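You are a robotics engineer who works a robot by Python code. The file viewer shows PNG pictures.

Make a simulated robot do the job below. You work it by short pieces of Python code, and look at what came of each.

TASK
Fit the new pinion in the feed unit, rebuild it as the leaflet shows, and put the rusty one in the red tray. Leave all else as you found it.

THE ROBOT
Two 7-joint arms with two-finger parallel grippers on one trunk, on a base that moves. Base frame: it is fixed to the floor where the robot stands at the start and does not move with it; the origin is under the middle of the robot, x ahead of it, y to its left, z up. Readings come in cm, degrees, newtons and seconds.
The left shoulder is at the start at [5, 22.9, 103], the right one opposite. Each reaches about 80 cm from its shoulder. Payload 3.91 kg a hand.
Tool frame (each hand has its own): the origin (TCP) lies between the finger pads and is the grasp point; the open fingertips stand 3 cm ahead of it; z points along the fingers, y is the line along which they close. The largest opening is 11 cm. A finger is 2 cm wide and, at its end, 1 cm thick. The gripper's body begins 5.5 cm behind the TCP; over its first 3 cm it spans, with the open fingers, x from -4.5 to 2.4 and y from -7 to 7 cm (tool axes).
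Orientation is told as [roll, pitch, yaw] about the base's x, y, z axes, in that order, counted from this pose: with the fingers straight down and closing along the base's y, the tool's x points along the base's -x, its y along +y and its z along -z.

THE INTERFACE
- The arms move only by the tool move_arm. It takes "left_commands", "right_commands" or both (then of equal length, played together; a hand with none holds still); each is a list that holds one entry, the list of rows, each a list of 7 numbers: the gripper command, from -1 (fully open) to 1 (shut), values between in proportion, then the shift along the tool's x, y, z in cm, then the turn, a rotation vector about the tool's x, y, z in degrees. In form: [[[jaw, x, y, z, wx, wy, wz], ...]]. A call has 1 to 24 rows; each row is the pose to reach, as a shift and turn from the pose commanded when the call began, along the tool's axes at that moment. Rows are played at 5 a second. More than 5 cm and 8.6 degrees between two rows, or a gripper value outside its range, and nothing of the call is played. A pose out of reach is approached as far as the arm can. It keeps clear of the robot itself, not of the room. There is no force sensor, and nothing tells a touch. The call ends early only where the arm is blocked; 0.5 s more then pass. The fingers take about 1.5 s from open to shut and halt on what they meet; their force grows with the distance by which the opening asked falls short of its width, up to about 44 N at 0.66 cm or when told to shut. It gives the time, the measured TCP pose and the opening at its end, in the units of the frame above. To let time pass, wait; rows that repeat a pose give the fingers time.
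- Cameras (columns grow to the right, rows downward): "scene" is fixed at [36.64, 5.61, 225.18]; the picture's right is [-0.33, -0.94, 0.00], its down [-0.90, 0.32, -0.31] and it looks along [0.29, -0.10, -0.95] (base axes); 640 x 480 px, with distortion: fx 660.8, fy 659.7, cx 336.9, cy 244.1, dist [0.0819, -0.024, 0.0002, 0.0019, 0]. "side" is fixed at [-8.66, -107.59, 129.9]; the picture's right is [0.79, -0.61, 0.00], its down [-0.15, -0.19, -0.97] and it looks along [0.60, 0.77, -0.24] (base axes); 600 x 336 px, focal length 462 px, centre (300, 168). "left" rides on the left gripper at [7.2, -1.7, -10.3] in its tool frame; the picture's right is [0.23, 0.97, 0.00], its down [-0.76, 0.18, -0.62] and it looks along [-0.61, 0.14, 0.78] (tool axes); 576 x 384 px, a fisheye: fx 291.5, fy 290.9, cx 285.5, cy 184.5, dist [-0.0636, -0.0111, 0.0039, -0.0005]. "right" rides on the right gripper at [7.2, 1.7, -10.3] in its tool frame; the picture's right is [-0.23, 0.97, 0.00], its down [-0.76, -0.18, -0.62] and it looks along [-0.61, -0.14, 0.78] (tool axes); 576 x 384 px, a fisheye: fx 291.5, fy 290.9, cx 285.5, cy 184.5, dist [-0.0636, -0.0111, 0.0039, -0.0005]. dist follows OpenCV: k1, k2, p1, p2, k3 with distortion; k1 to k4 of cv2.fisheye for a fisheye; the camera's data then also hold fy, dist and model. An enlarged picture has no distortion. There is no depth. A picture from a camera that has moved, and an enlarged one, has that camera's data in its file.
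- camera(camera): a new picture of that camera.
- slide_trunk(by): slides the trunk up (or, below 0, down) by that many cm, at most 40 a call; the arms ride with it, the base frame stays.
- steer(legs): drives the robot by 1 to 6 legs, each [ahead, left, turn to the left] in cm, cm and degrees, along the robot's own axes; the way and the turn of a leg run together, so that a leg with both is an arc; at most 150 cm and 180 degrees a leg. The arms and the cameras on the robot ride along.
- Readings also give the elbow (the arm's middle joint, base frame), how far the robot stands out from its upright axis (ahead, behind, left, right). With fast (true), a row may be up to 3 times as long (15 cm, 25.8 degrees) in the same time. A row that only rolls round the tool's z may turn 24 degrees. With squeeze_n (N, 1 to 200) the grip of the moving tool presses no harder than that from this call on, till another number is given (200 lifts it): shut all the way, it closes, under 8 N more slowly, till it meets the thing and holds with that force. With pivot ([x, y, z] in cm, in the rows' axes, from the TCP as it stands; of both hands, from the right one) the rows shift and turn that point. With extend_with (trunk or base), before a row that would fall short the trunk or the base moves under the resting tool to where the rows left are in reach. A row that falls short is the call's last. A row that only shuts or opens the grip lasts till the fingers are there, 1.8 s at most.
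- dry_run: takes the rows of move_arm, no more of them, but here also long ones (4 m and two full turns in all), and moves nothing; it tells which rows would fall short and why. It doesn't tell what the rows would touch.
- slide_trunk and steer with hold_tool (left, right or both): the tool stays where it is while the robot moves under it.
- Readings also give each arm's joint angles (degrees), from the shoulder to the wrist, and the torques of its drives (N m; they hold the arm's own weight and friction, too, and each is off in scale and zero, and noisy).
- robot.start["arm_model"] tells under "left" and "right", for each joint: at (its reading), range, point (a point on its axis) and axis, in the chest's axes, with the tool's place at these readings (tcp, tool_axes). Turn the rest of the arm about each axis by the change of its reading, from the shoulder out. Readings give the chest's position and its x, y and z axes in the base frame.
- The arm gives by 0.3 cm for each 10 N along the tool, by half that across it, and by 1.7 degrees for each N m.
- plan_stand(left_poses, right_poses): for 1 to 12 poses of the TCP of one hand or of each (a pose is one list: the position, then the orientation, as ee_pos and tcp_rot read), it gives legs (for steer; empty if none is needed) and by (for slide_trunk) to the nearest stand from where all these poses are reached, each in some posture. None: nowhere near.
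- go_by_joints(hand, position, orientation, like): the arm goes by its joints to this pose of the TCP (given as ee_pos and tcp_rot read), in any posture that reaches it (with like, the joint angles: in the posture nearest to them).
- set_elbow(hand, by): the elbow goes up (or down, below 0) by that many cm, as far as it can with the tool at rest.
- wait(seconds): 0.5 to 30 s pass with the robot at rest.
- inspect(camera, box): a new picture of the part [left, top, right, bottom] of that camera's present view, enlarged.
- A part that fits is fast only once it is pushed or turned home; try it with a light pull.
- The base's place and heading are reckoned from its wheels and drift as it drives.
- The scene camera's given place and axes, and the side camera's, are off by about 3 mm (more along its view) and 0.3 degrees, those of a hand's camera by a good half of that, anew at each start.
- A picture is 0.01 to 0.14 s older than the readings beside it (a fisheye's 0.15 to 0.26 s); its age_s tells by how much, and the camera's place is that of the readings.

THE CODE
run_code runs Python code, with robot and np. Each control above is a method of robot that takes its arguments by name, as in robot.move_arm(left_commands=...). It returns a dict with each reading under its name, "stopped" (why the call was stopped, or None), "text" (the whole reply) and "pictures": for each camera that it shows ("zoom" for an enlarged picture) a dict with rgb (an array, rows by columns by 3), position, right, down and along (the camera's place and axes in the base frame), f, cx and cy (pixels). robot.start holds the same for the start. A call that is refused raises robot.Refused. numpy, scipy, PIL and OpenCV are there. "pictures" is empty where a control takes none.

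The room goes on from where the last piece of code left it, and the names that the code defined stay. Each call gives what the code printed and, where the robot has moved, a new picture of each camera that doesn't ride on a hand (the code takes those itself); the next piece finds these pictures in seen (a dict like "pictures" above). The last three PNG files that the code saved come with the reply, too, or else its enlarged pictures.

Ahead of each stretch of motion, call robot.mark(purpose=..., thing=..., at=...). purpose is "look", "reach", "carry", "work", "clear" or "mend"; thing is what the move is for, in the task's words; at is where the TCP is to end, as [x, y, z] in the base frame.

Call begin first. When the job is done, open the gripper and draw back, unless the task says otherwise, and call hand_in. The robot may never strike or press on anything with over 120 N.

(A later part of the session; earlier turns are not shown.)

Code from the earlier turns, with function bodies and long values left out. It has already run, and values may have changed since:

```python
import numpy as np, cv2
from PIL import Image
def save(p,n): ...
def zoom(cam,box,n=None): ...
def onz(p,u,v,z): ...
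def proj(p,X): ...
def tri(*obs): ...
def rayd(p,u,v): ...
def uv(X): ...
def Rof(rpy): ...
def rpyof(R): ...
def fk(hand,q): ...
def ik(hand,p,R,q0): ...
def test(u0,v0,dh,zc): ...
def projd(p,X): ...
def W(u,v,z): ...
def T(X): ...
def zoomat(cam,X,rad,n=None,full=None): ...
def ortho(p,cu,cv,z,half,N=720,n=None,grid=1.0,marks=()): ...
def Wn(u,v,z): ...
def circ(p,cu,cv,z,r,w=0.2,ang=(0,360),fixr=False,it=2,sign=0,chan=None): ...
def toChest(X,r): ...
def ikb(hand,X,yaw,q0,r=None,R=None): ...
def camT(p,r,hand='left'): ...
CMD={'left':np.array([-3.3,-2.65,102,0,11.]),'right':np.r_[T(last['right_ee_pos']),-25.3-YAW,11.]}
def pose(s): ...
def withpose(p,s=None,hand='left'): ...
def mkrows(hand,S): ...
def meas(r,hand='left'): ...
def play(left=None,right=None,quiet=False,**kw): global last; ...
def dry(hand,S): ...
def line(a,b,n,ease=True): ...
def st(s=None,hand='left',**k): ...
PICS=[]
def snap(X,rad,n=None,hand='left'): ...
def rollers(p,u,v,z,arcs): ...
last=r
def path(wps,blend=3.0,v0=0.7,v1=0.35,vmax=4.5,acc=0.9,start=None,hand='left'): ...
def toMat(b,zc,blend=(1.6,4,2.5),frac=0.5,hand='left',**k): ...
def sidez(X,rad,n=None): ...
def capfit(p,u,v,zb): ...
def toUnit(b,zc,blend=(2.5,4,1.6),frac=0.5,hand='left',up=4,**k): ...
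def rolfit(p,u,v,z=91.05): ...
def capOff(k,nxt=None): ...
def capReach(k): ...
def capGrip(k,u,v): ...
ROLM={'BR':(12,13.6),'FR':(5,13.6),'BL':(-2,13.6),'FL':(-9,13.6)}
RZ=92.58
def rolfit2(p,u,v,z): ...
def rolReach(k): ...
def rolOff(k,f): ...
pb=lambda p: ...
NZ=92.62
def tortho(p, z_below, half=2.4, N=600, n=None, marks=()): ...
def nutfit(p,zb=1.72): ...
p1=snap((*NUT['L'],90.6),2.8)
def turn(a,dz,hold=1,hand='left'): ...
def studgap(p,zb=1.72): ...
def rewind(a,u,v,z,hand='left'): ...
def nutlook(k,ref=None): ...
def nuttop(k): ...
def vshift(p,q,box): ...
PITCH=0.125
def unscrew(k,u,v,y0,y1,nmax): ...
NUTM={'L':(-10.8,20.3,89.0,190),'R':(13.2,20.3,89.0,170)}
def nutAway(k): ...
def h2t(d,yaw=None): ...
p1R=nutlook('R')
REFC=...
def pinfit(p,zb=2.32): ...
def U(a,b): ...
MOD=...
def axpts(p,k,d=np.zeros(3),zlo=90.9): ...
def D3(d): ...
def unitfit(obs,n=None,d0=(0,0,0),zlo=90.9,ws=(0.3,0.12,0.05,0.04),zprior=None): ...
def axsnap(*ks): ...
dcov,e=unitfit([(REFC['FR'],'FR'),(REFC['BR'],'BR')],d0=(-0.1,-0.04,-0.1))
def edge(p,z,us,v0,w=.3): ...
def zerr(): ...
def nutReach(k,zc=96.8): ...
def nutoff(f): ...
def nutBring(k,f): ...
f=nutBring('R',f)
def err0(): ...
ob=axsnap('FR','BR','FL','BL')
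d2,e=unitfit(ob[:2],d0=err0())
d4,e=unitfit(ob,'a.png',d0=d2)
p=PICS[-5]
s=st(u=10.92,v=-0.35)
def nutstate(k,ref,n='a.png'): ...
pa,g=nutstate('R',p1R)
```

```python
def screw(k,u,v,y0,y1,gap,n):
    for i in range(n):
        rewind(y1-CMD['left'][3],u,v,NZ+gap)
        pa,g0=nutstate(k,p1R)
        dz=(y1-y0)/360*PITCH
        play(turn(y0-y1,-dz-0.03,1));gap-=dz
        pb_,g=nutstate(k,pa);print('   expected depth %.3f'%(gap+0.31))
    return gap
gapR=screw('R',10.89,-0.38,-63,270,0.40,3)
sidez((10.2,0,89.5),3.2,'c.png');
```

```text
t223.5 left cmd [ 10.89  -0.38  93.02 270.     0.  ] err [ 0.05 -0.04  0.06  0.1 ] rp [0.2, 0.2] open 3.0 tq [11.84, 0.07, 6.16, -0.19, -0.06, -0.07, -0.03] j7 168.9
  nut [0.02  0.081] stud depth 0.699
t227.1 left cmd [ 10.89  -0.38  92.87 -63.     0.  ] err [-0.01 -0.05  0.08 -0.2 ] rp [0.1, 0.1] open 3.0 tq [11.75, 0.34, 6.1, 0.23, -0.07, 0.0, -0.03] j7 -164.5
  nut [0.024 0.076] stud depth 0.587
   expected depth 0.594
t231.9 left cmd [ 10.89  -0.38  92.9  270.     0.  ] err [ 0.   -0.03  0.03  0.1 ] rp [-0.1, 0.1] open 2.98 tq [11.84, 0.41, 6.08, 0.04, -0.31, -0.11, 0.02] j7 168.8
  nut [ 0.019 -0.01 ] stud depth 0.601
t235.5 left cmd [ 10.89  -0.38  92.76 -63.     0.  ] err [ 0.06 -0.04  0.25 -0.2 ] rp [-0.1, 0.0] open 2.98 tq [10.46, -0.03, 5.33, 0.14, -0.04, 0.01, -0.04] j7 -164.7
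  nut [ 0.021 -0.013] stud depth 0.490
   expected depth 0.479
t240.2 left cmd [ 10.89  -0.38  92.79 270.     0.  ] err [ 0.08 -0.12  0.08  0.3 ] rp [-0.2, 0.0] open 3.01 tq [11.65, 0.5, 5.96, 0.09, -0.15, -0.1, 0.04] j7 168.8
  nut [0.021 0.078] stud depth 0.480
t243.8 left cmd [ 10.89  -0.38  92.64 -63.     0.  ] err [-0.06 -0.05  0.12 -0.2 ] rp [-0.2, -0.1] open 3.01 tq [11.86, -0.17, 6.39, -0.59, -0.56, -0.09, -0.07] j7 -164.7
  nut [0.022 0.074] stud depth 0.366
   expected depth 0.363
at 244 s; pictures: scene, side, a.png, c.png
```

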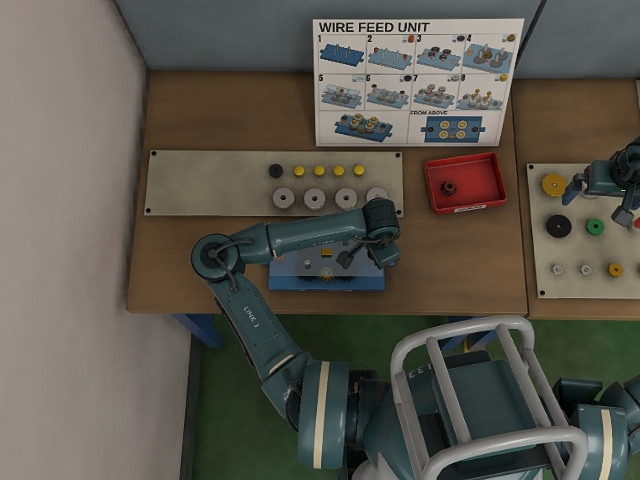

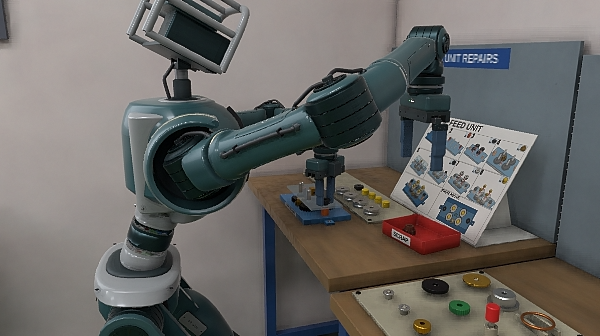

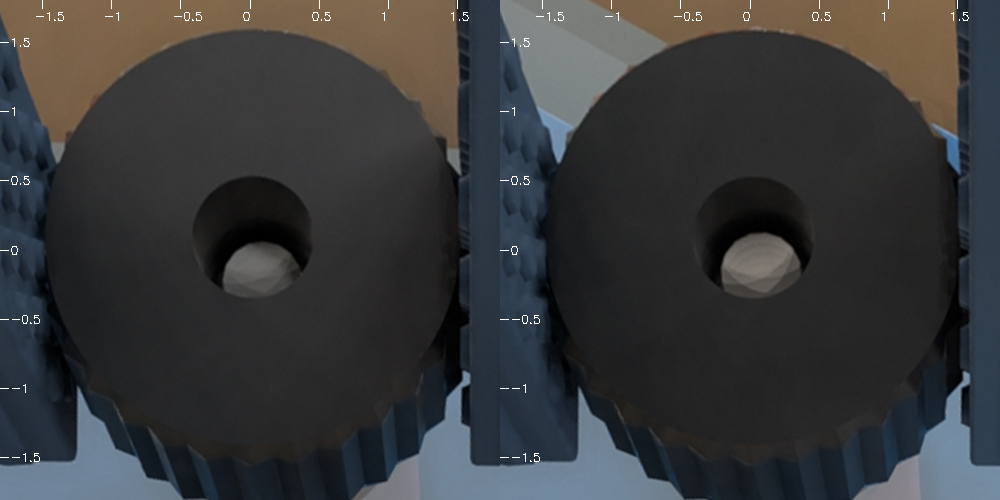

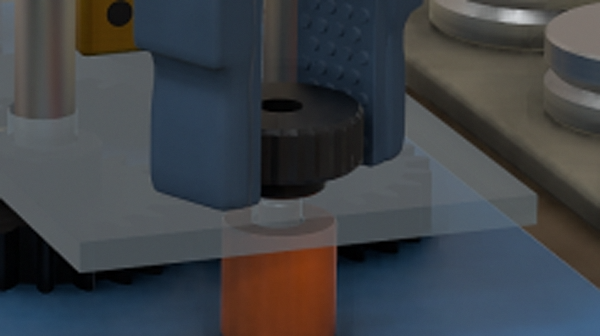

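```python
def rewind2(a,u,v,z,sq):
    s=st(w=4.2);keep=CMD['left'].copy();CMD['left']=s;S=turn(a,z-s[2],0);CMD['left']=keep
    for x in S: x[0],x[1]=u,v
    play([s]+S+[st(S[-1],w=0)],squeeze_n=sq)
rewind2(333,10.89,-0.38,NZ+0.05,22)
pa,g0=nutstate('R',p1R)
play(turn(-145,-0.06,0))
pb_,g=nutstate('R',pa)
for i in range(7):
    if abs(last['left_joint torques'][6])>0.2: break
    play([st(yaw=CMD['left'][3]-7),st(yaw=CMD['left'][3]-14)])
pb_,g=nutstate('R',pa)
```

```text
t249.0 left cmd [ 10.89  -0.38  92.67 270.     0.  ] err [-0.01 -0.04  0.13 -0.1 ] rp [-0.1, -0.1] open 3.04 tq [12.12, 0.41, 6.44, -0.34, -0.69, -0.23, 0.01] j7 168.5
  nut [ 0.034 -0.012] stud depth 0.371
t250.9 left cmd [ 10.89  -0.38  92.61 125.     0.  ] err [-0.06 -0.06  0.14  0.2 ] rp [-0.2, -0.2] open 3.04 tq [11.54, 0.03, 6.07, -0.49, -0.72, -0.27, -0.04] j7 23.9
  nut [ 0.031 -0.008] stud depth 0.326
t251.6 left cmd [ 10.89  -0.38  92.61 111.     0.  ] err [-0.06 -0.05  0.13  0.  ] rp [0.1, -0.1] open 3.03 tq [11.78, 0.08, 5.79, -0.82, -0.61, -0.27, 0.0] j7 9.7
t252.3 left cmd [10.89 -0.38 92.61 97.    0.  ] err [-0.06 -0.05  0.13  0.3 ] rp [-0.1, -0.1] open 3.03 tq [11.34, 0.35, 5.97, -0.62, -0.66, -0.2, -0.05] j7 -4.0
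t253.0 left cmd [10.89 -0.38 92.61 83.    0.  ] err [-0.06 -0.05  0.12  0.1 ] rp [-0.1, -0.1] open 3.03 tq [11.54, 0.08, 5.41, 0.39, -0.26, -0.2, -0.05] j7 -18.1
t253.7 left cmd [10.89 -0.38 92.61 69.    0.  ] err [-0.05 -0.04  0.12  0.2 ] rp [0.0, -0.3] open 3.03 tq [11.65, -0.92, 6.5, -0.65, -0.4, -0.52, -0.12] j7 -32.0
t254.4 left cmd [10.89 -0.38 92.61 55.    0.  ] err [ 0.13 -0.11  0.2   0.5 ] rp [0.1, 0.2] open 3.05 tq [11.07, 0.03, 5.81, -0.4, -0.57, -0.25, -0.28] j7 -45.8
  nut [0.021 0.103] stud depth 0.293
at 254 s; pictures: scene, side, a.png
```

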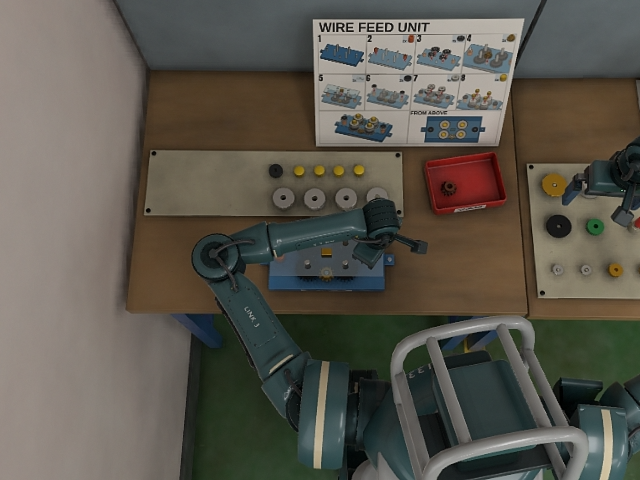

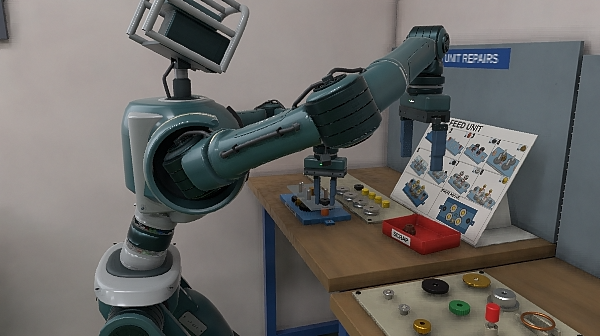

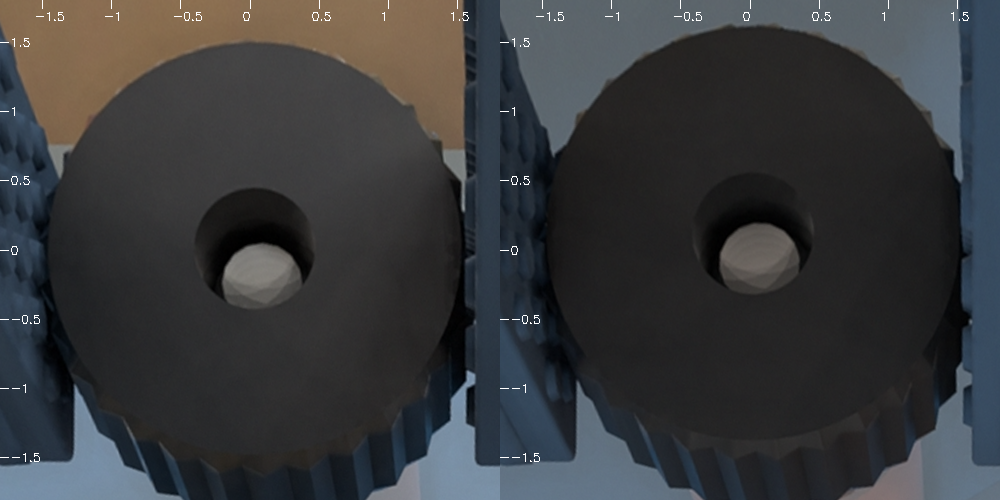

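```python
play([st(),st(),st(yaw=CMD['left'][3]-5),st(yaw=CMD['left'][3]-10),st(yaw=CMD['left'][3]-10)],squeeze_n=200)
pc_,g=nutstate('R',pb_)
sidez((10.2,0,89.5),3.2,'c.png');
```

```text
t255.5 left cmd [10.89 -0.38 92.61 45.    0.  ] err [ 0.1 -0.1  0.2  0.7] rp [0.1, 0.3] open 2.99 tq [11.79, 1.04, 6.27, -0.4, -0.48, 0.18, -0.44] j7 -55.8
  nut [0.026 0.093] stud depth 0.295
at 255 s; pictures: scene, side, a.png, c.png
```

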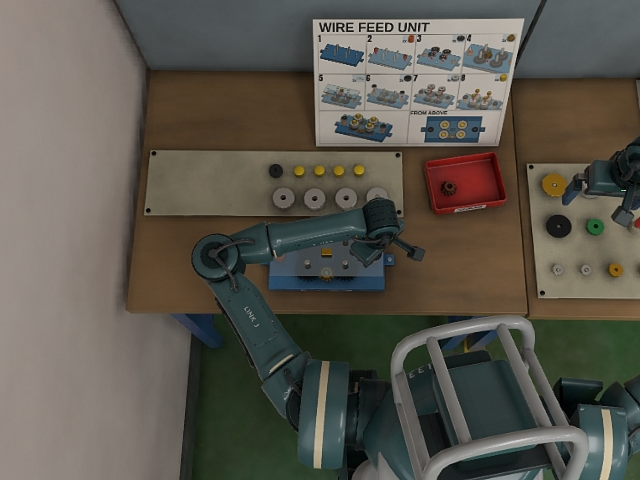

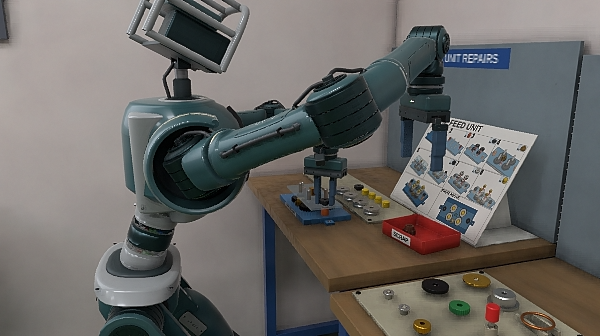

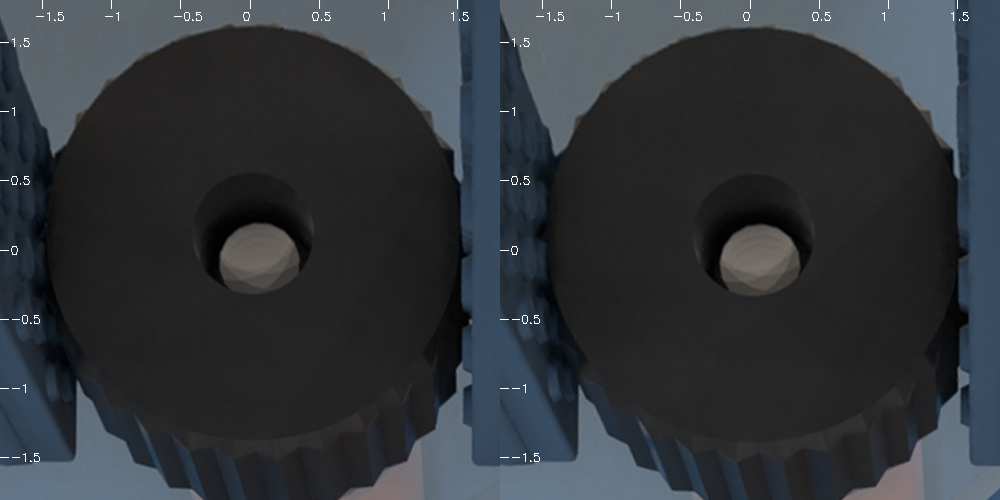

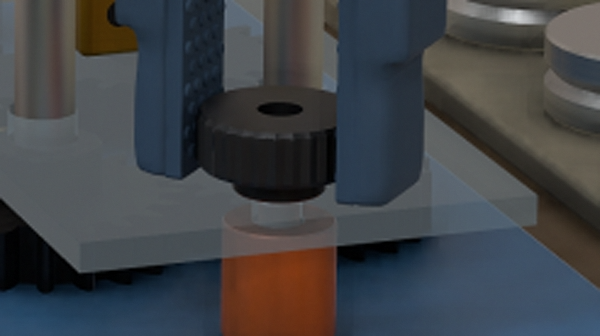

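```python
robot.mark(purpose='clear',thing='right black nut',at=W(10.89,-0.38,96).tolist())
play([st(w=4.3)])
pd_,g=nutstate('R',pc_,'b.png')
a=CMD['left'];b=np.r_[NUTM['L'],4.3];m=a+(b-a)*0.55
S=path([st(a,z=96.6,yaw=a[3]+8),st(m,z=96.8),st(b,dz=3.4,yaw=b[3]-3),b],blend=(1.5,4,2.0),v0=1.0,v1=0.33,acc=1.1)
print(len(S),dry('left',S[:24]))
robot.mark(purpose='reach',thing='left black nut',at=W(*b[:3]).tolist())
S=S+[S[-1]]*2
if len(S)>24: play(S[:24]);robot.wait(seconds=0.5) if len(S)-2<=24 else play(S[24:])
else: play(S)
p=snap((*NUTM['L'][:2],87.1),2.8,'a.png');f=nutfit(p);print(f,nutoff(f))
```

```text
t256.0 left cmd [10.89 -0.38 92.61 45.    4.3 ] err [ 0.04 -0.04  0.14  0.1 ] rp [-0.2, -0.1] open 4.3 tq [11.8, 0.14, 5.96, 0.07, 0.05, 0.04, -0.01] j7 -56.2
  nut [-0.049 -0.018] stud depth 0.313
23 every row is in reach
t261.0 left cmd [-10.8  20.3  89.  190.    4.3] err [-0.14  0.06  0.05 -0.3 ] rp [0.1, -0.3] open 4.3 tq [14.79, 1.01, 5.36, 0.76, -0.07, -0.09, -0.03] j7 28.5
[ 0.017 -0.071  0.006  0.014 -0.038  0.43   0.   ] (array([-0.022,  0.047]), np.float64(0.16115044216165736))
at 262 s; pictures: scene, side, b.png, a.png
```

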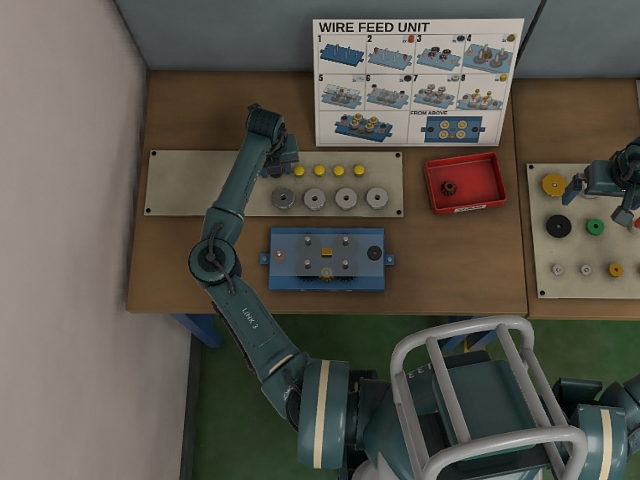

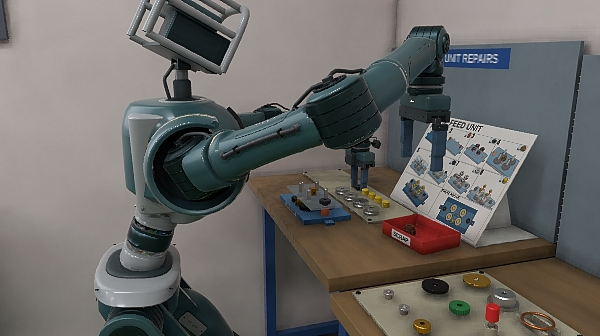

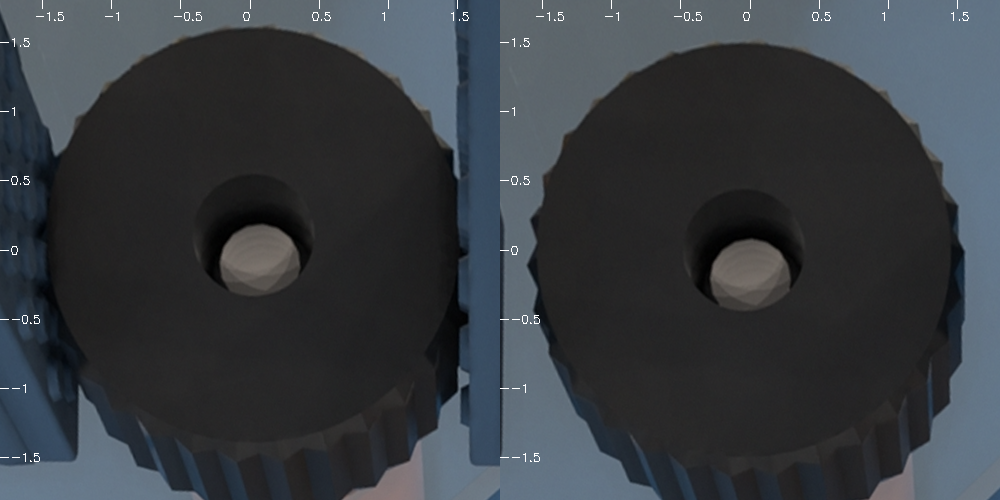

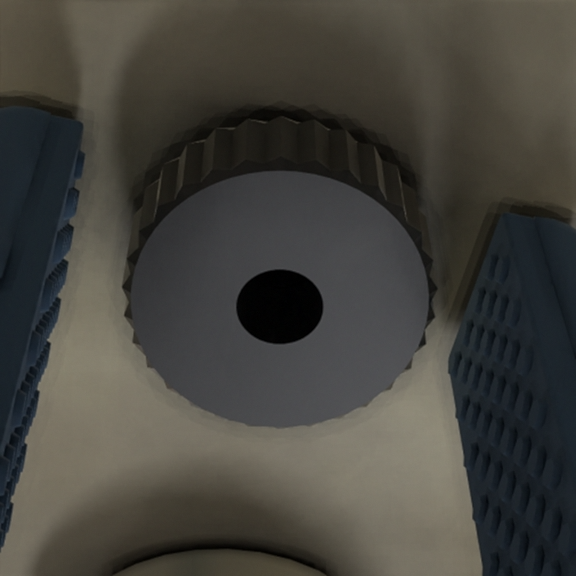

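```python
f[4]-=0.005
f=nutBring('L',f)
ob=axsnap('FL','BL');p=PICS[-3]
d2,e=unitfit(ob,'a.png',d0=err0());print(d2,e)
print('spacer',circ(p,*(MOD['sL']+d2[:2]),88.65+d2[2],1.07,w=.2,ang=(30,170),it=3))
print('model stud',MOD['sL']+d2[:2])
sidez((-10.2,0,90.3),3.2,'c.png');
```

```text
[-0.017  0.018] 0.12141534282390902
t262.4 left cmd [-10.78  20.29  88.88 190.     0.  ] err [-0.04  0.01  0.13 -0.1 ] rp [0.2, -0.2] open 3.07 tq [15.39, -0.04, 5.47, 0.42, -0.02, -0.05, -0.01] j7 28.8
t265.3 left cmd [ -9.56  -0.08  94.35 190.     0.  ] err [-0.15 -0.14 -0.05 -0.1 ] rp [0.1, -0.1] open 3.07 tq [7.95, 0.09, 6.0, 0.32, -0.01, -0.01, 0.0] j7 55.5
[ 0.019 -0.038  0.01   0.016 -0.032  0.435  0.   ] (array([ 0.011, -0.081]), np.float64(-0.060977645829289044))
[ 0.165 -0.121 -0.197] 0.0054
spacer [-9.398 -0.297  1.107  0.005]
model stud [-9.394 -0.198]
at 265 s; pictures: scene, side, b.png, a.png, c.png
```

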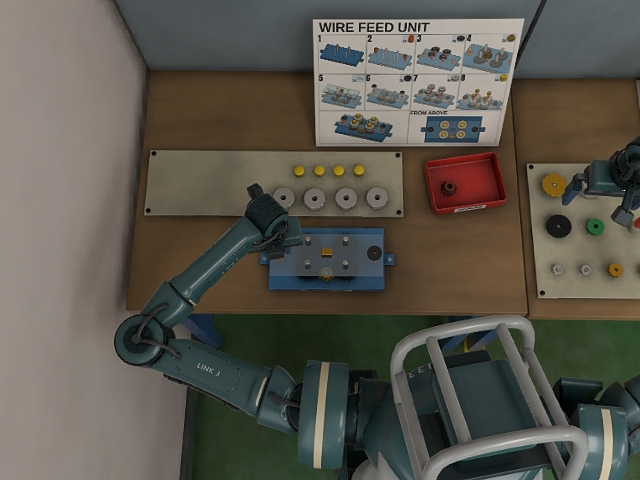

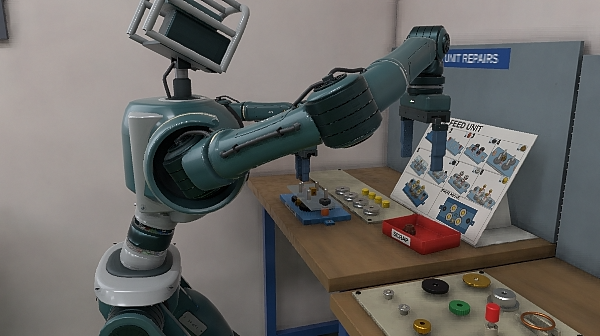

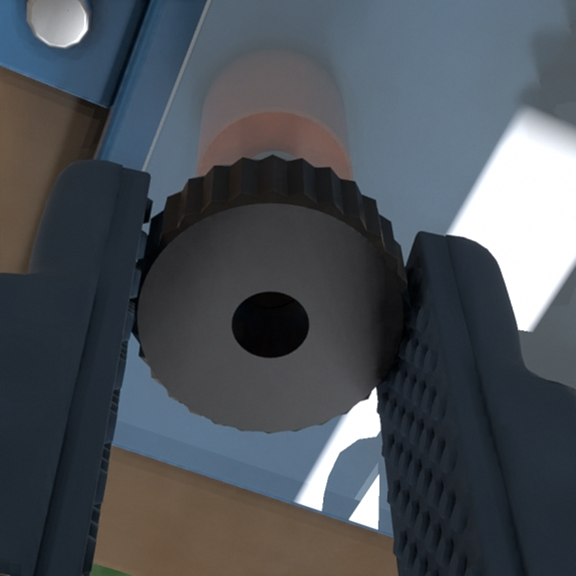

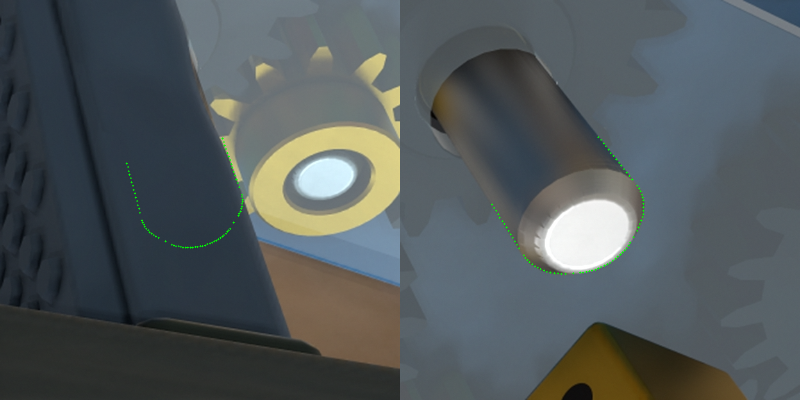

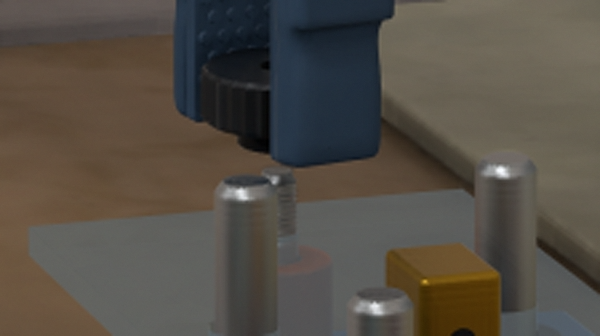

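```python
pn_=p
ob=axsnap('BL','BR','FR')
d2,e=unitfit(ob[:2],d0=err0());print(d2,e)
d3,e=unitfit(ob,'a.png',d0=d2);print(d3,e)
print('spacer',circ(pn_,*(MOD['sL']+d3[:2]),88.65+d3[2],1.07,w=.15,ang=(30,170),it=3,fixr=True))
print('model stud',MOD['sL']+d3[:2])
ortho(pn_,-9.5,0,88.65+d3[2],2,N=500,grid=.5,n='b.png',marks=[(*(MOD['sL']+d3[:2]),1.07)]);
```

```text
[ 0.059 -0.066 -0.07 ] 0.006
[ 0.07  -0.069 -0.081] 0.0047
spacer [-9.438 -0.221  1.07   0.005]
model stud [-9.489 -0.147]
at 265 s; pictures: a.png, b.png
```

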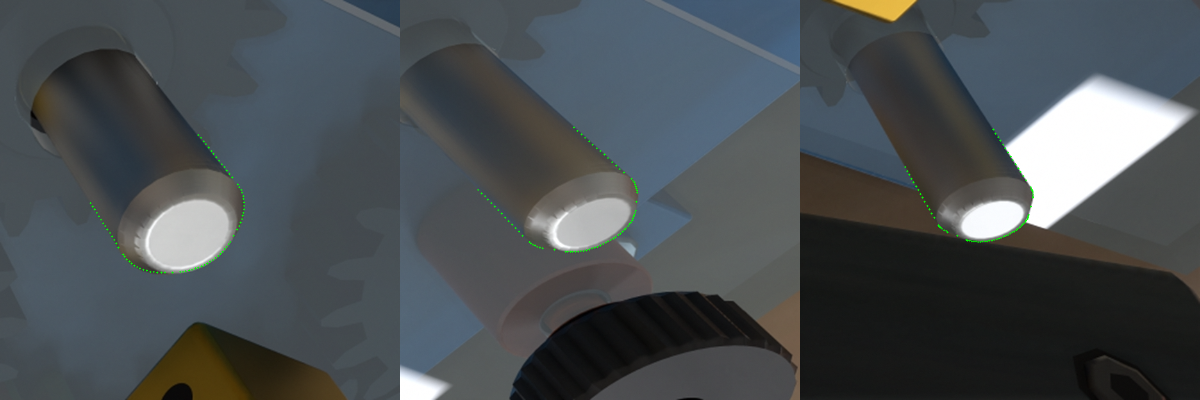

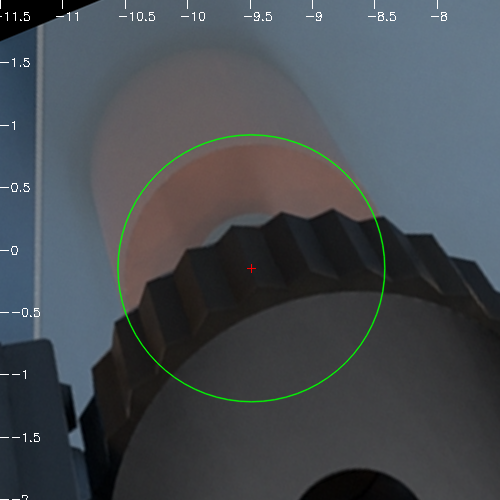

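```python
robot.mark(purpose='work',thing='left black nut',at=W(-9.45,-0.2,92.6).tolist())
s=st(u=-9.45,v=-0.21)
play([st(s,z=z) for z in (94.3,94.0,93.65,93.3,93.0,92.85,92.85)])
pa,g=nutstate('L',p1)
if zerr()<0.55:
    play(turn(-221,-221/360*PITCH,1))
    pb_,g=nutstate('L',pa)
sidez((-10.2,0,89.5),3.2,'c.png');
```

```text
t266.8 left cmd [ -9.45  -0.21  92.85 190.     0.  ] err [-0.04 -0.02  0.34 -0.1 ] rp [0.1, -0.1] open 3.07 tq [6.66, -0.82, 4.78, 1.01, 0.15, -0.46, 0.08] j7 55.8
  nut [ 0.016 -0.03 ] stud depth 0.818
t269.4 left cmd [ -9.45  -0.21  92.77 -31.     0.  ] err [-0.11  0.11  0.32  0.2 ] rp [0.0, -0.3] open 3.07 tq [5.02, 0.82, 3.76, 1.14, 0.5, 0.39, -0.06] j7 -165.0
  nut [ 0.022 -0.051] stud depth 0.717
at 269 s; pictures: scene, side, a.png, c.png
```

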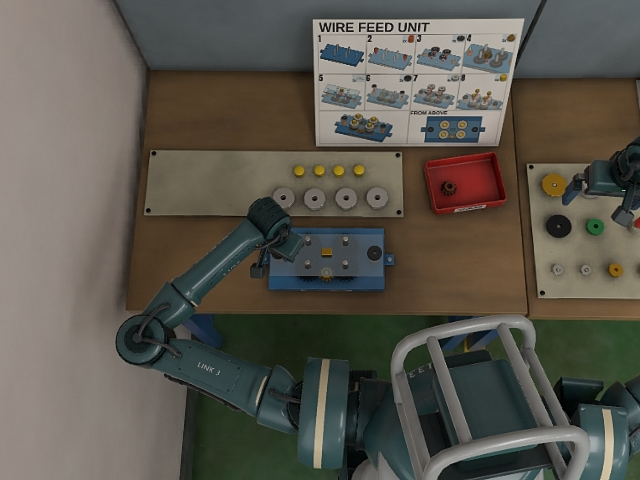

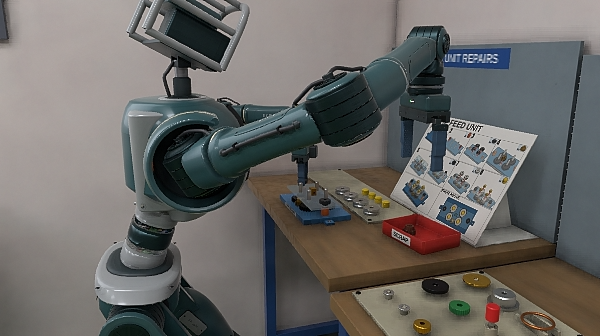

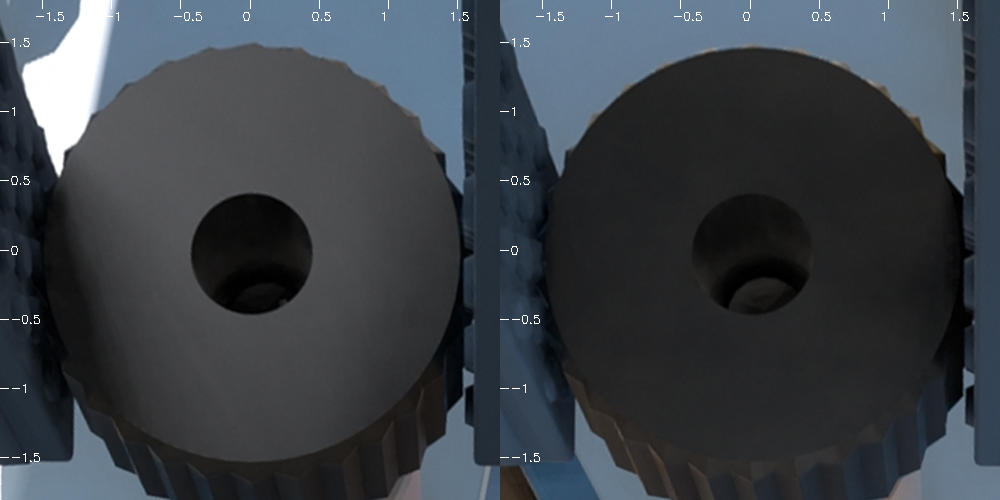

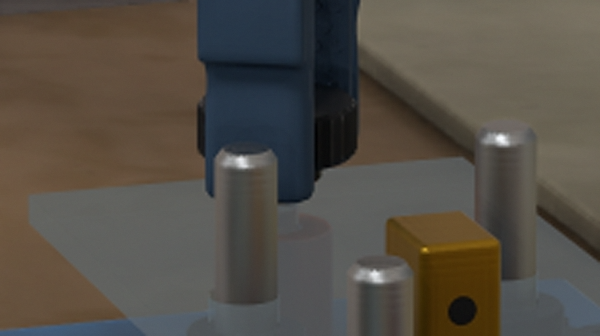

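```python
gapL=screw('L',-9.50,-0.07,-31,302,0.42,3)
rewind(285,-9.50,-0.07,NZ+gapL)
pa,g0=nutstate('L',p1)
play(turn(-205,-0.08,0))
pb_,g=nutstate('L',pa)
```

```text
t274.2 left cmd [ -9.5   -0.07  93.04 302.     0.  ] err [-0.1   0.06  0.09  0.2 ] rp [0.0, 0.0] open 3.07 tq [8.6, 0.62, 6.21, -0.33, -0.4, -0.11, -0.02] j7 167.9
  nut [0.022 0.018] stud depth 0.710
t277.9 left cmd [ -9.5   -0.07  92.89 -31.     0.  ] err [0.06 0.09 0.06 0.1 ] rp [0.0, 0.0] open 3.07 tq [7.78, -0.04, 6.06, -0.7, -0.63, -0.4, -0.05] j7 -165.3
  nut [0.027 0.011] stud depth 0.600
   expected depth 0.614
t282.7 left cmd [ -9.5   -0.07  92.92 302.     0.  ] err [ 0.02 -0.03  0.22  0.  ] rp [0.2, -0.1] open 3.07 tq [8.3, 0.16, 6.01, 0.0, -0.15, -0.2, -0.05] j7 167.9
  nut [ 0.041 -0.04 ] stud depth 0.585
t286.3 left cmd [ -9.5   -0.07  92.78 -31.     0.  ] err [ 0.02 -0.04  0.21 -0.2 ] rp [0.1, -0.1] open 3.07 tq [7.4, 0.03, 5.76, -0.22, -0.37, -0.46, -0.05] j7 -165.3
  nut [ 0.039 -0.041] stud depth 0.480
   expected depth 0.499
t291.1 left cmd [ -9.5   -0.07  92.81 302.     0.  ] err [0.08 0.01 0.09 0.1 ] rp [0.0, -0.1] open 3.04 tq [8.47, 0.48, 6.25, -0.35, -0.5, -0.15, -0.02] j7 168.0
  nut [ 0.02  -0.066] stud depth 0.509
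t294.7 left cmd [ -9.5   -0.07  92.66 -31.     0.  ] err [ 0.1   0.04  0.14 -0.1 ] rp [0.1, -0.2] open 3.04 tq [7.29, 0.84, 5.49, 0.79, 0.19, 0.39, -0.03] j7 -165.0
  nut [ 0.023 -0.071] stud depth 0.399
   expected depth 0.383
t299.0 left cmd [ -9.5   -0.07  92.69 254.     0.  ] err [-0.06  0.07  0.08  0.  ] rp [-0.2, -0.2] open 3.08 tq [8.52, -0.02, 6.13, 0.43, -0.37, -0.25, 0.05] j7 119.6
  nut [0.024 0.047] stud depth 0.387
t301.5 left cmd [-9.5  -0.07 92.61 49.    0.  ] err [ 0.02 -0.19  0.07 -0.3 ] rp [-0.2, -0.2] open 3.08 tq [8.28, -0.66, 6.51, -0.92, -0.37, -0.34, -0.06] j7 -85.5
  nut [0.024 0.037] stud depth 0.308
at 301 s; pictures: scene, side, a.png
```

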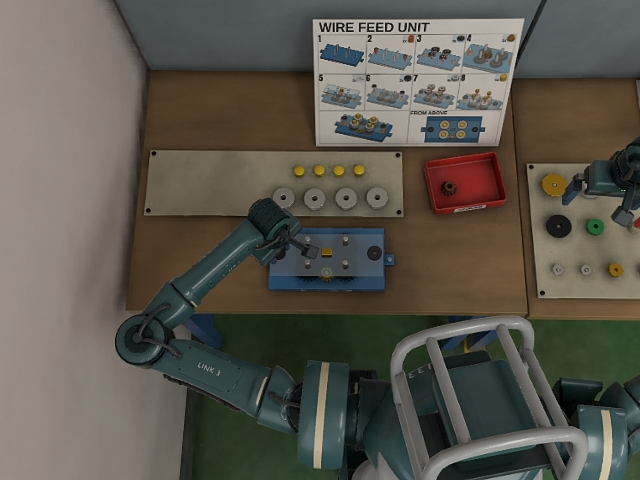

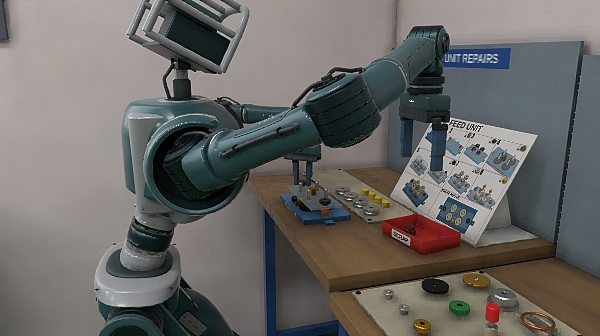

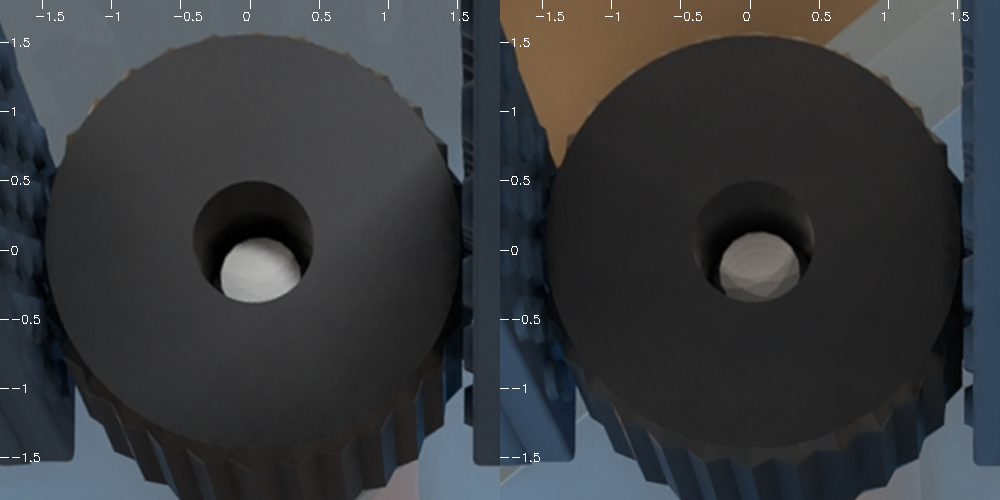

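```python
y=CMD['left'][3]
play([st(yaw=y-a) for a in (8,18,26,31)])
for i in range(5):
    if abs(last['left_joint torques'][6])>0.36: break
    y=CMD['left'][3];play([st(yaw=y-4),st(yaw=y-8)])
pc_,g=nutstate('L',pb_)
sidez((-10.2,0,89.5),3.2,'c.png');
```

```text
t302.6 left cmd [-9.5  -0.07 92.61 18.    0.  ] err [ 0.01 -0.19  0.06  0.2 ] rp [-0.1, -0.1] open 3.08 tq [8.34, -0.13, 6.76, -0.4, -0.47, -0.46, -0.28] j7 -116.1
t303.3 left cmd [-9.5  -0.07 92.61 10.    0.  ] err [-0.09  0.06 -0.    0.3 ] rp [-0.1, -0.1] open 3.02 tq [6.84, 0.28, 5.43, 0.88, 0.02, -0.04, -0.27] j7 -124.2
t304.0 left cmd [-9.5  -0.07 92.61  2.    0.  ] err [-0.08  0.06 -0.01  0.8 ] rp [-0.1, 0.0] open 3.02 tq [7.44, -0.41, 5.85, 0.74, -0.05, 0.06, -0.44] j7 -131.5
  nut [ 0.02  -0.052] stud depth 0.325
at 304 s; pictures: scene, side, a.png, c.png
```

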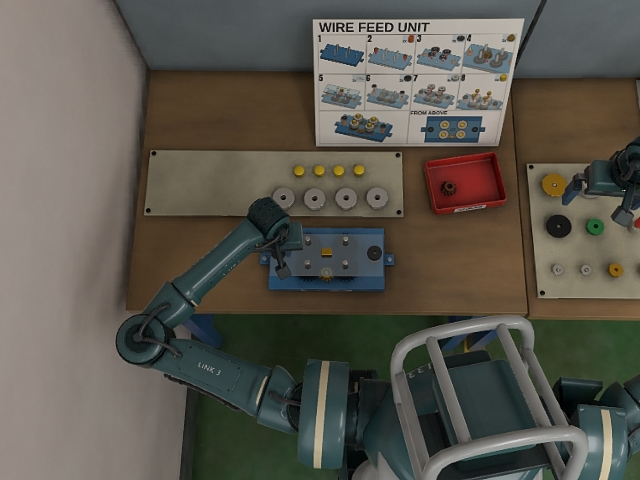

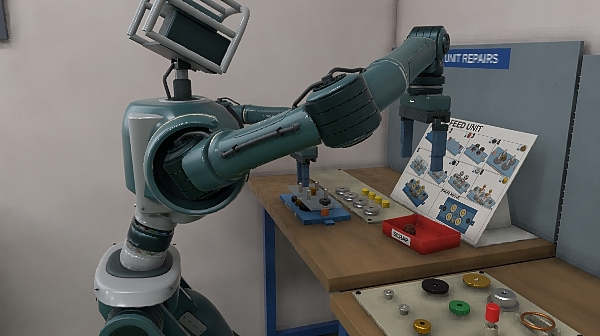

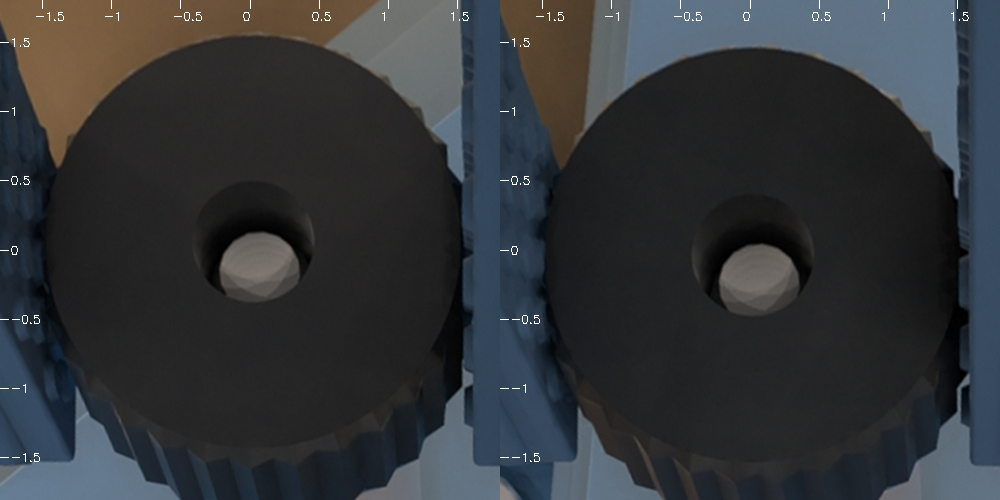

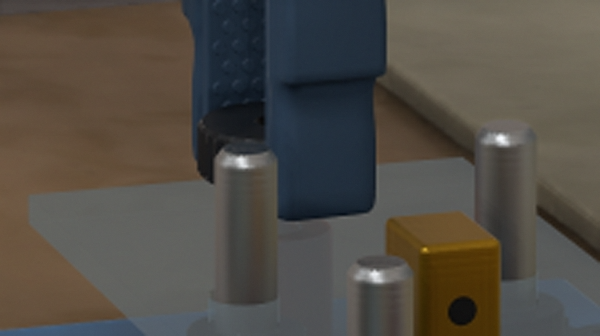

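```python
robot.mark(purpose='clear',thing='left black nut',at=W(-9.5,-0.07,96).tolist())
play([st(w=4.3)])
def rolin(p,zb=1.53):
    q=withpose(p,[0,0,100,0,0],'left');f=rolfit2(q,0,0,100-zb)
    h=(f[3]-f[1]-0.01)/0.4      # how much higher than usual the roller stands in the hand
    return np.array([(f[0]+f[2])/2-0.14*h*0-0.008,(f[1]+f[3])/2-0.6*h,h]),f
def matReach(b,thing,zc,pic):
    a=CMD['left'];b=np.array(b,float);m=a+(b-a)*0.5;m[4]=b[4]
    S=path([st(a,z=zc),st(m,z=zc),st(b,dz=3.4),b],blend=(1.5,4,1.8),v0=0.9,v1=0.3,acc=1.0)
    robot.mark(purpose='reach',thing=thing,at=W(*b[:3]).tolist())
    play(S+[S[-1]]*2)
    return snap((b[0],b[1],87.1),pic,'b.png')
def rolFetch(k,zc=96.6):
    p=matReach([*ROLM[k],88.9,0,6.0],'roller',zc,3.6);o,f=rolin(p);print(' on mat',o,f[4:])
    assert abs(o[:2]).max()<0.45 and abs(o[2])<0.4
    u,v=CMD['left'][:2]+o[:2];z=CMD['left'][2]+np.clip(o[2],-.15,.15)
    robot.mark(purpose='work',thing='roller',at=W(u,v,z).tolist())
    play([st(u=u,v=v,z=z),st(u=u,v=v,z=z,w=0)])
    a=CMD['left'];b=np.r_[MOD[k],95.95,0,0]
    fr=0.3 if k[0]=='F' else 0.42
    S=path([st(a,z=93),st(a+(b-a)*fr,z=97.0),st(b,z=97.2),b],blend=(2.5,2.5,1.0),v0=0.7,v1=0.3,acc=0.9)
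    robot.mark(purpose='carry',thing='roller',at=W(*MOD[k],RZ).tolist())
    play(S+[S[-1]]*3)
    p=snap((*MOD[k],94.2),3.6);o,f=rolin(p);print(' in hand',o,f[4:])
    save(robot.camera(camera='left')['pictures']['left'],'b.png')
    return o
o=rolFetch('FL')
ob=axsnap('FR');d1,e=unitfit(ob,'a.png',d0=err0());print(d1,e,err0())
pp=snap((*MOD['pin'],88.55),1.5);print(circ(pp,*(MOD['pin']+d1[:2]),88.55+d1[2],0.45,w=.15,it=3)-np.r_[MOD['pin'],0,0])
pq=snap((*MOD['sL'],90.9),2.2);print(circ(pq,*(MOD['sL']+d1[:2]),90.9+d1[2],1.51,w=.15,ang=(70,190),it=3,sign=1)-np.r_[MOD['sL'],0,0])
sidez((-4,-2.6,92),3.2,'c.png');
```

```text
t304.5 left cmd [-9.5  -0.07 92.61  2.    4.3 ] err [-0.08  0.05 -0.01  0.1 ] rp [0.1, 0.0] open 4.29 tq [7.65, 0.19, 6.08, 0.35, -0.03, -0.04, -0.01] j7 -132.3
t307.0 left cmd [-9.  13.6 88.9  0.   6. ] err [0.   0.13 0.16 0.1 ] rp [0.1, 0.1] open 6.03 tq [12.88, 1.3, 6.19, 0.23, -0.02, -0.07, -0.02] j7 -147.6
 on mat [ 0.087  0.013 -0.085] [0.003 0.005]
t308.2 left cmd [-8.91 13.61 88.81  0.    0.  ] err [-0.01  0.11  0.12  0.1 ] rp [0.1, 0.1] open 4.66 tq [12.96, 0.46, 6.01, 0.64, -0.09, -0.01, 0.03] j7 -147.5
t311.1 left cmd [-3.38 -2.78 95.95  0.    0.  ] err [-0.08  0.06  0.16  0.2 ] rp [0.1, 0.1] open 4.66 tq [9.69, -0.2, 6.17, -0.22, 0.02, 0.0, -0.02] j7 -119.9
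 in hand [ 0.011 -0.008 -0.015] [0.004 0.004]
[ 0.074 -0.035 -0.052] 0.0019 [ 0.047 -0.034 -0.096]
[ 0.089 -0.035  0.449  0.002]
[0.061 0.017 1.441 0.018]
at 311 s; pictures: scene, side, b.png, a.png, c.png
```

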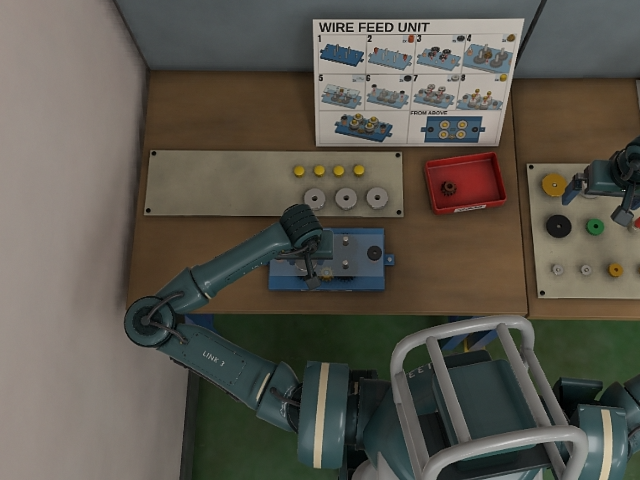

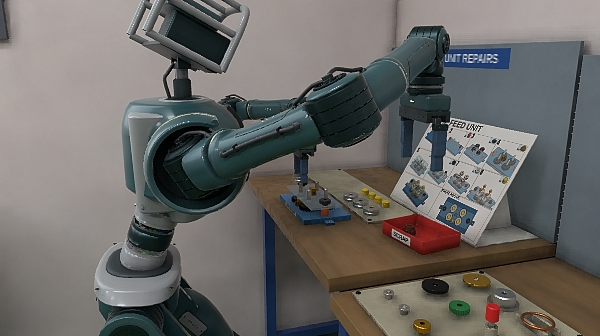

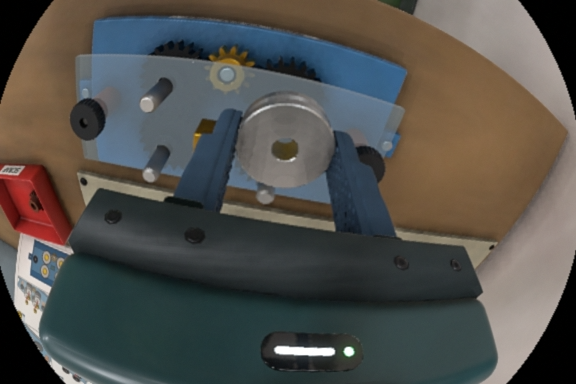

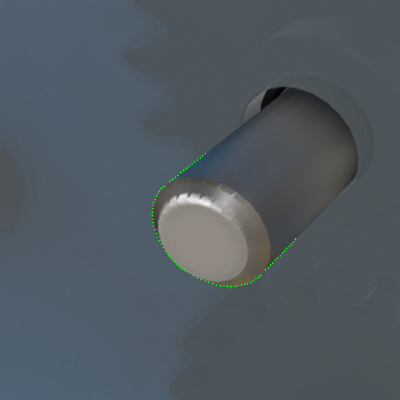

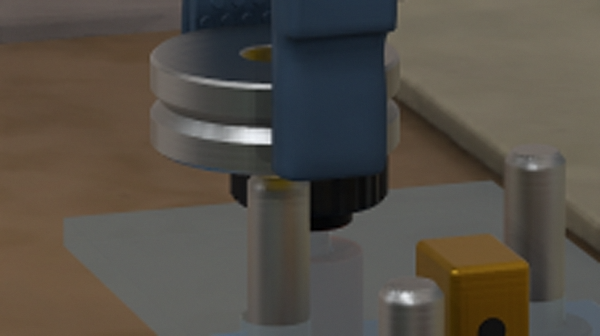

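```python
def rolPut(k,d,o):
    u,v=MOD[k]+d[:2]-o[:2];zs=RZ+d[2]-o[2]
    robot.mark(purpose='work',thing='roller',at=W(u,v,zs).tolist())
    s=st(u=u,v=v);z0=s[2]
    play([st(s,z=z) for z in (z0-0.05,z0-0.35,z0-0.7,z0-1.1)])
    if zerr()>0.38: print('CAUGHT');return False
    play([st(s,z=z) for z in (z0-1.6,z0-2.3,zs+0.45,zs+0.05,zs-0.25)])
    robot.mark(purpose='clear',thing='roller',at=W(u,v,96).tolist())
    play([st(z=zs),st(z=zs,w=6.0)])
    p=snap((*MOD[k],90.8),3.6,'a.png');print(' released',rolin(p)[0])
    return True
if rolPut('FL',np.array([0.08,-0.035,-0.05]),o):
    o=rolFetch('BL')
    ob=axsnap('FL','FR','BR');d1,e=unitfit(ob,'c.png',d0=err0(),zlo=91.3);print(d1,e,err0())
```

```text
t312.3 left cmd [-3.31 -2.81 94.85  0.    0.  ] err [-0.06 -0.    0.14  0.2 ] rp [0.1, -0.1] open 4.66 tq [8.33, 0.45, 5.48, 0.65, 0.53, 0.28, -0.03] j7 -119.7
t313.5 left cmd [-3.31 -2.81 92.29  0.    0.  ] err [-0.1   0.18  0.36  0.2 ] rp [0.2, 0.0] open 4.66 tq [5.37, -0.18, 3.73, 1.92, 0.78, -0.29, 0.0] j7 -119.7
t314.3 left cmd [-3.31 -2.81 92.54  0.    6.  ] err [ 0.05 -0.13 -0.04  0.2 ] rp [0.1, 0.0] open 5.96 tq [8.76, 0.64, 5.7, 0.3, 0.09, 0.06, -0.01] j7 -119.5
 released [-0.121  0.135  0.004]
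t316.9 left cmd [-2.  13.6 88.9  0.   6. ] err [-0.01  0.01  0.    0.2 ] rp [0.2, 0.0] open 5.96 tq [13.64, 0.95, 6.3, 0.63, -0.01, -0.05, 0.03] j7 -137.8
 on mat [-0.067 -0.152 -0.054] [0.003 0.005]
t318.1 left cmd [-2.07 13.45 88.85  0.    0.  ] err [ 0.15 -0.05  0.12  0.2 ] rp [0.2, 0.0] open 4.69 tq [13.53, 0.09, 6.21, 0.5, -0.1, 0.01, 0.05] j7 -137.6
t320.6 left cmd [-3.3   2.45 95.95  0.    0.  ] err [0.06 0.04 0.14 0.2 ] rp [0.1, 0.0] open 4.69 tq [10.98, -0.1, 6.58, -0.24, 0.01, -0.01, 0.03] j7 -125.3
 in hand [ 0.017  0.049 -0.083] [0.003 0.007]
[ 0.065 -0.024 -0.004] 0.0053 [-0.037 -0.022 -0.084]
at 321 s; pictures: scene, side, a.png, b.png, c.png
```

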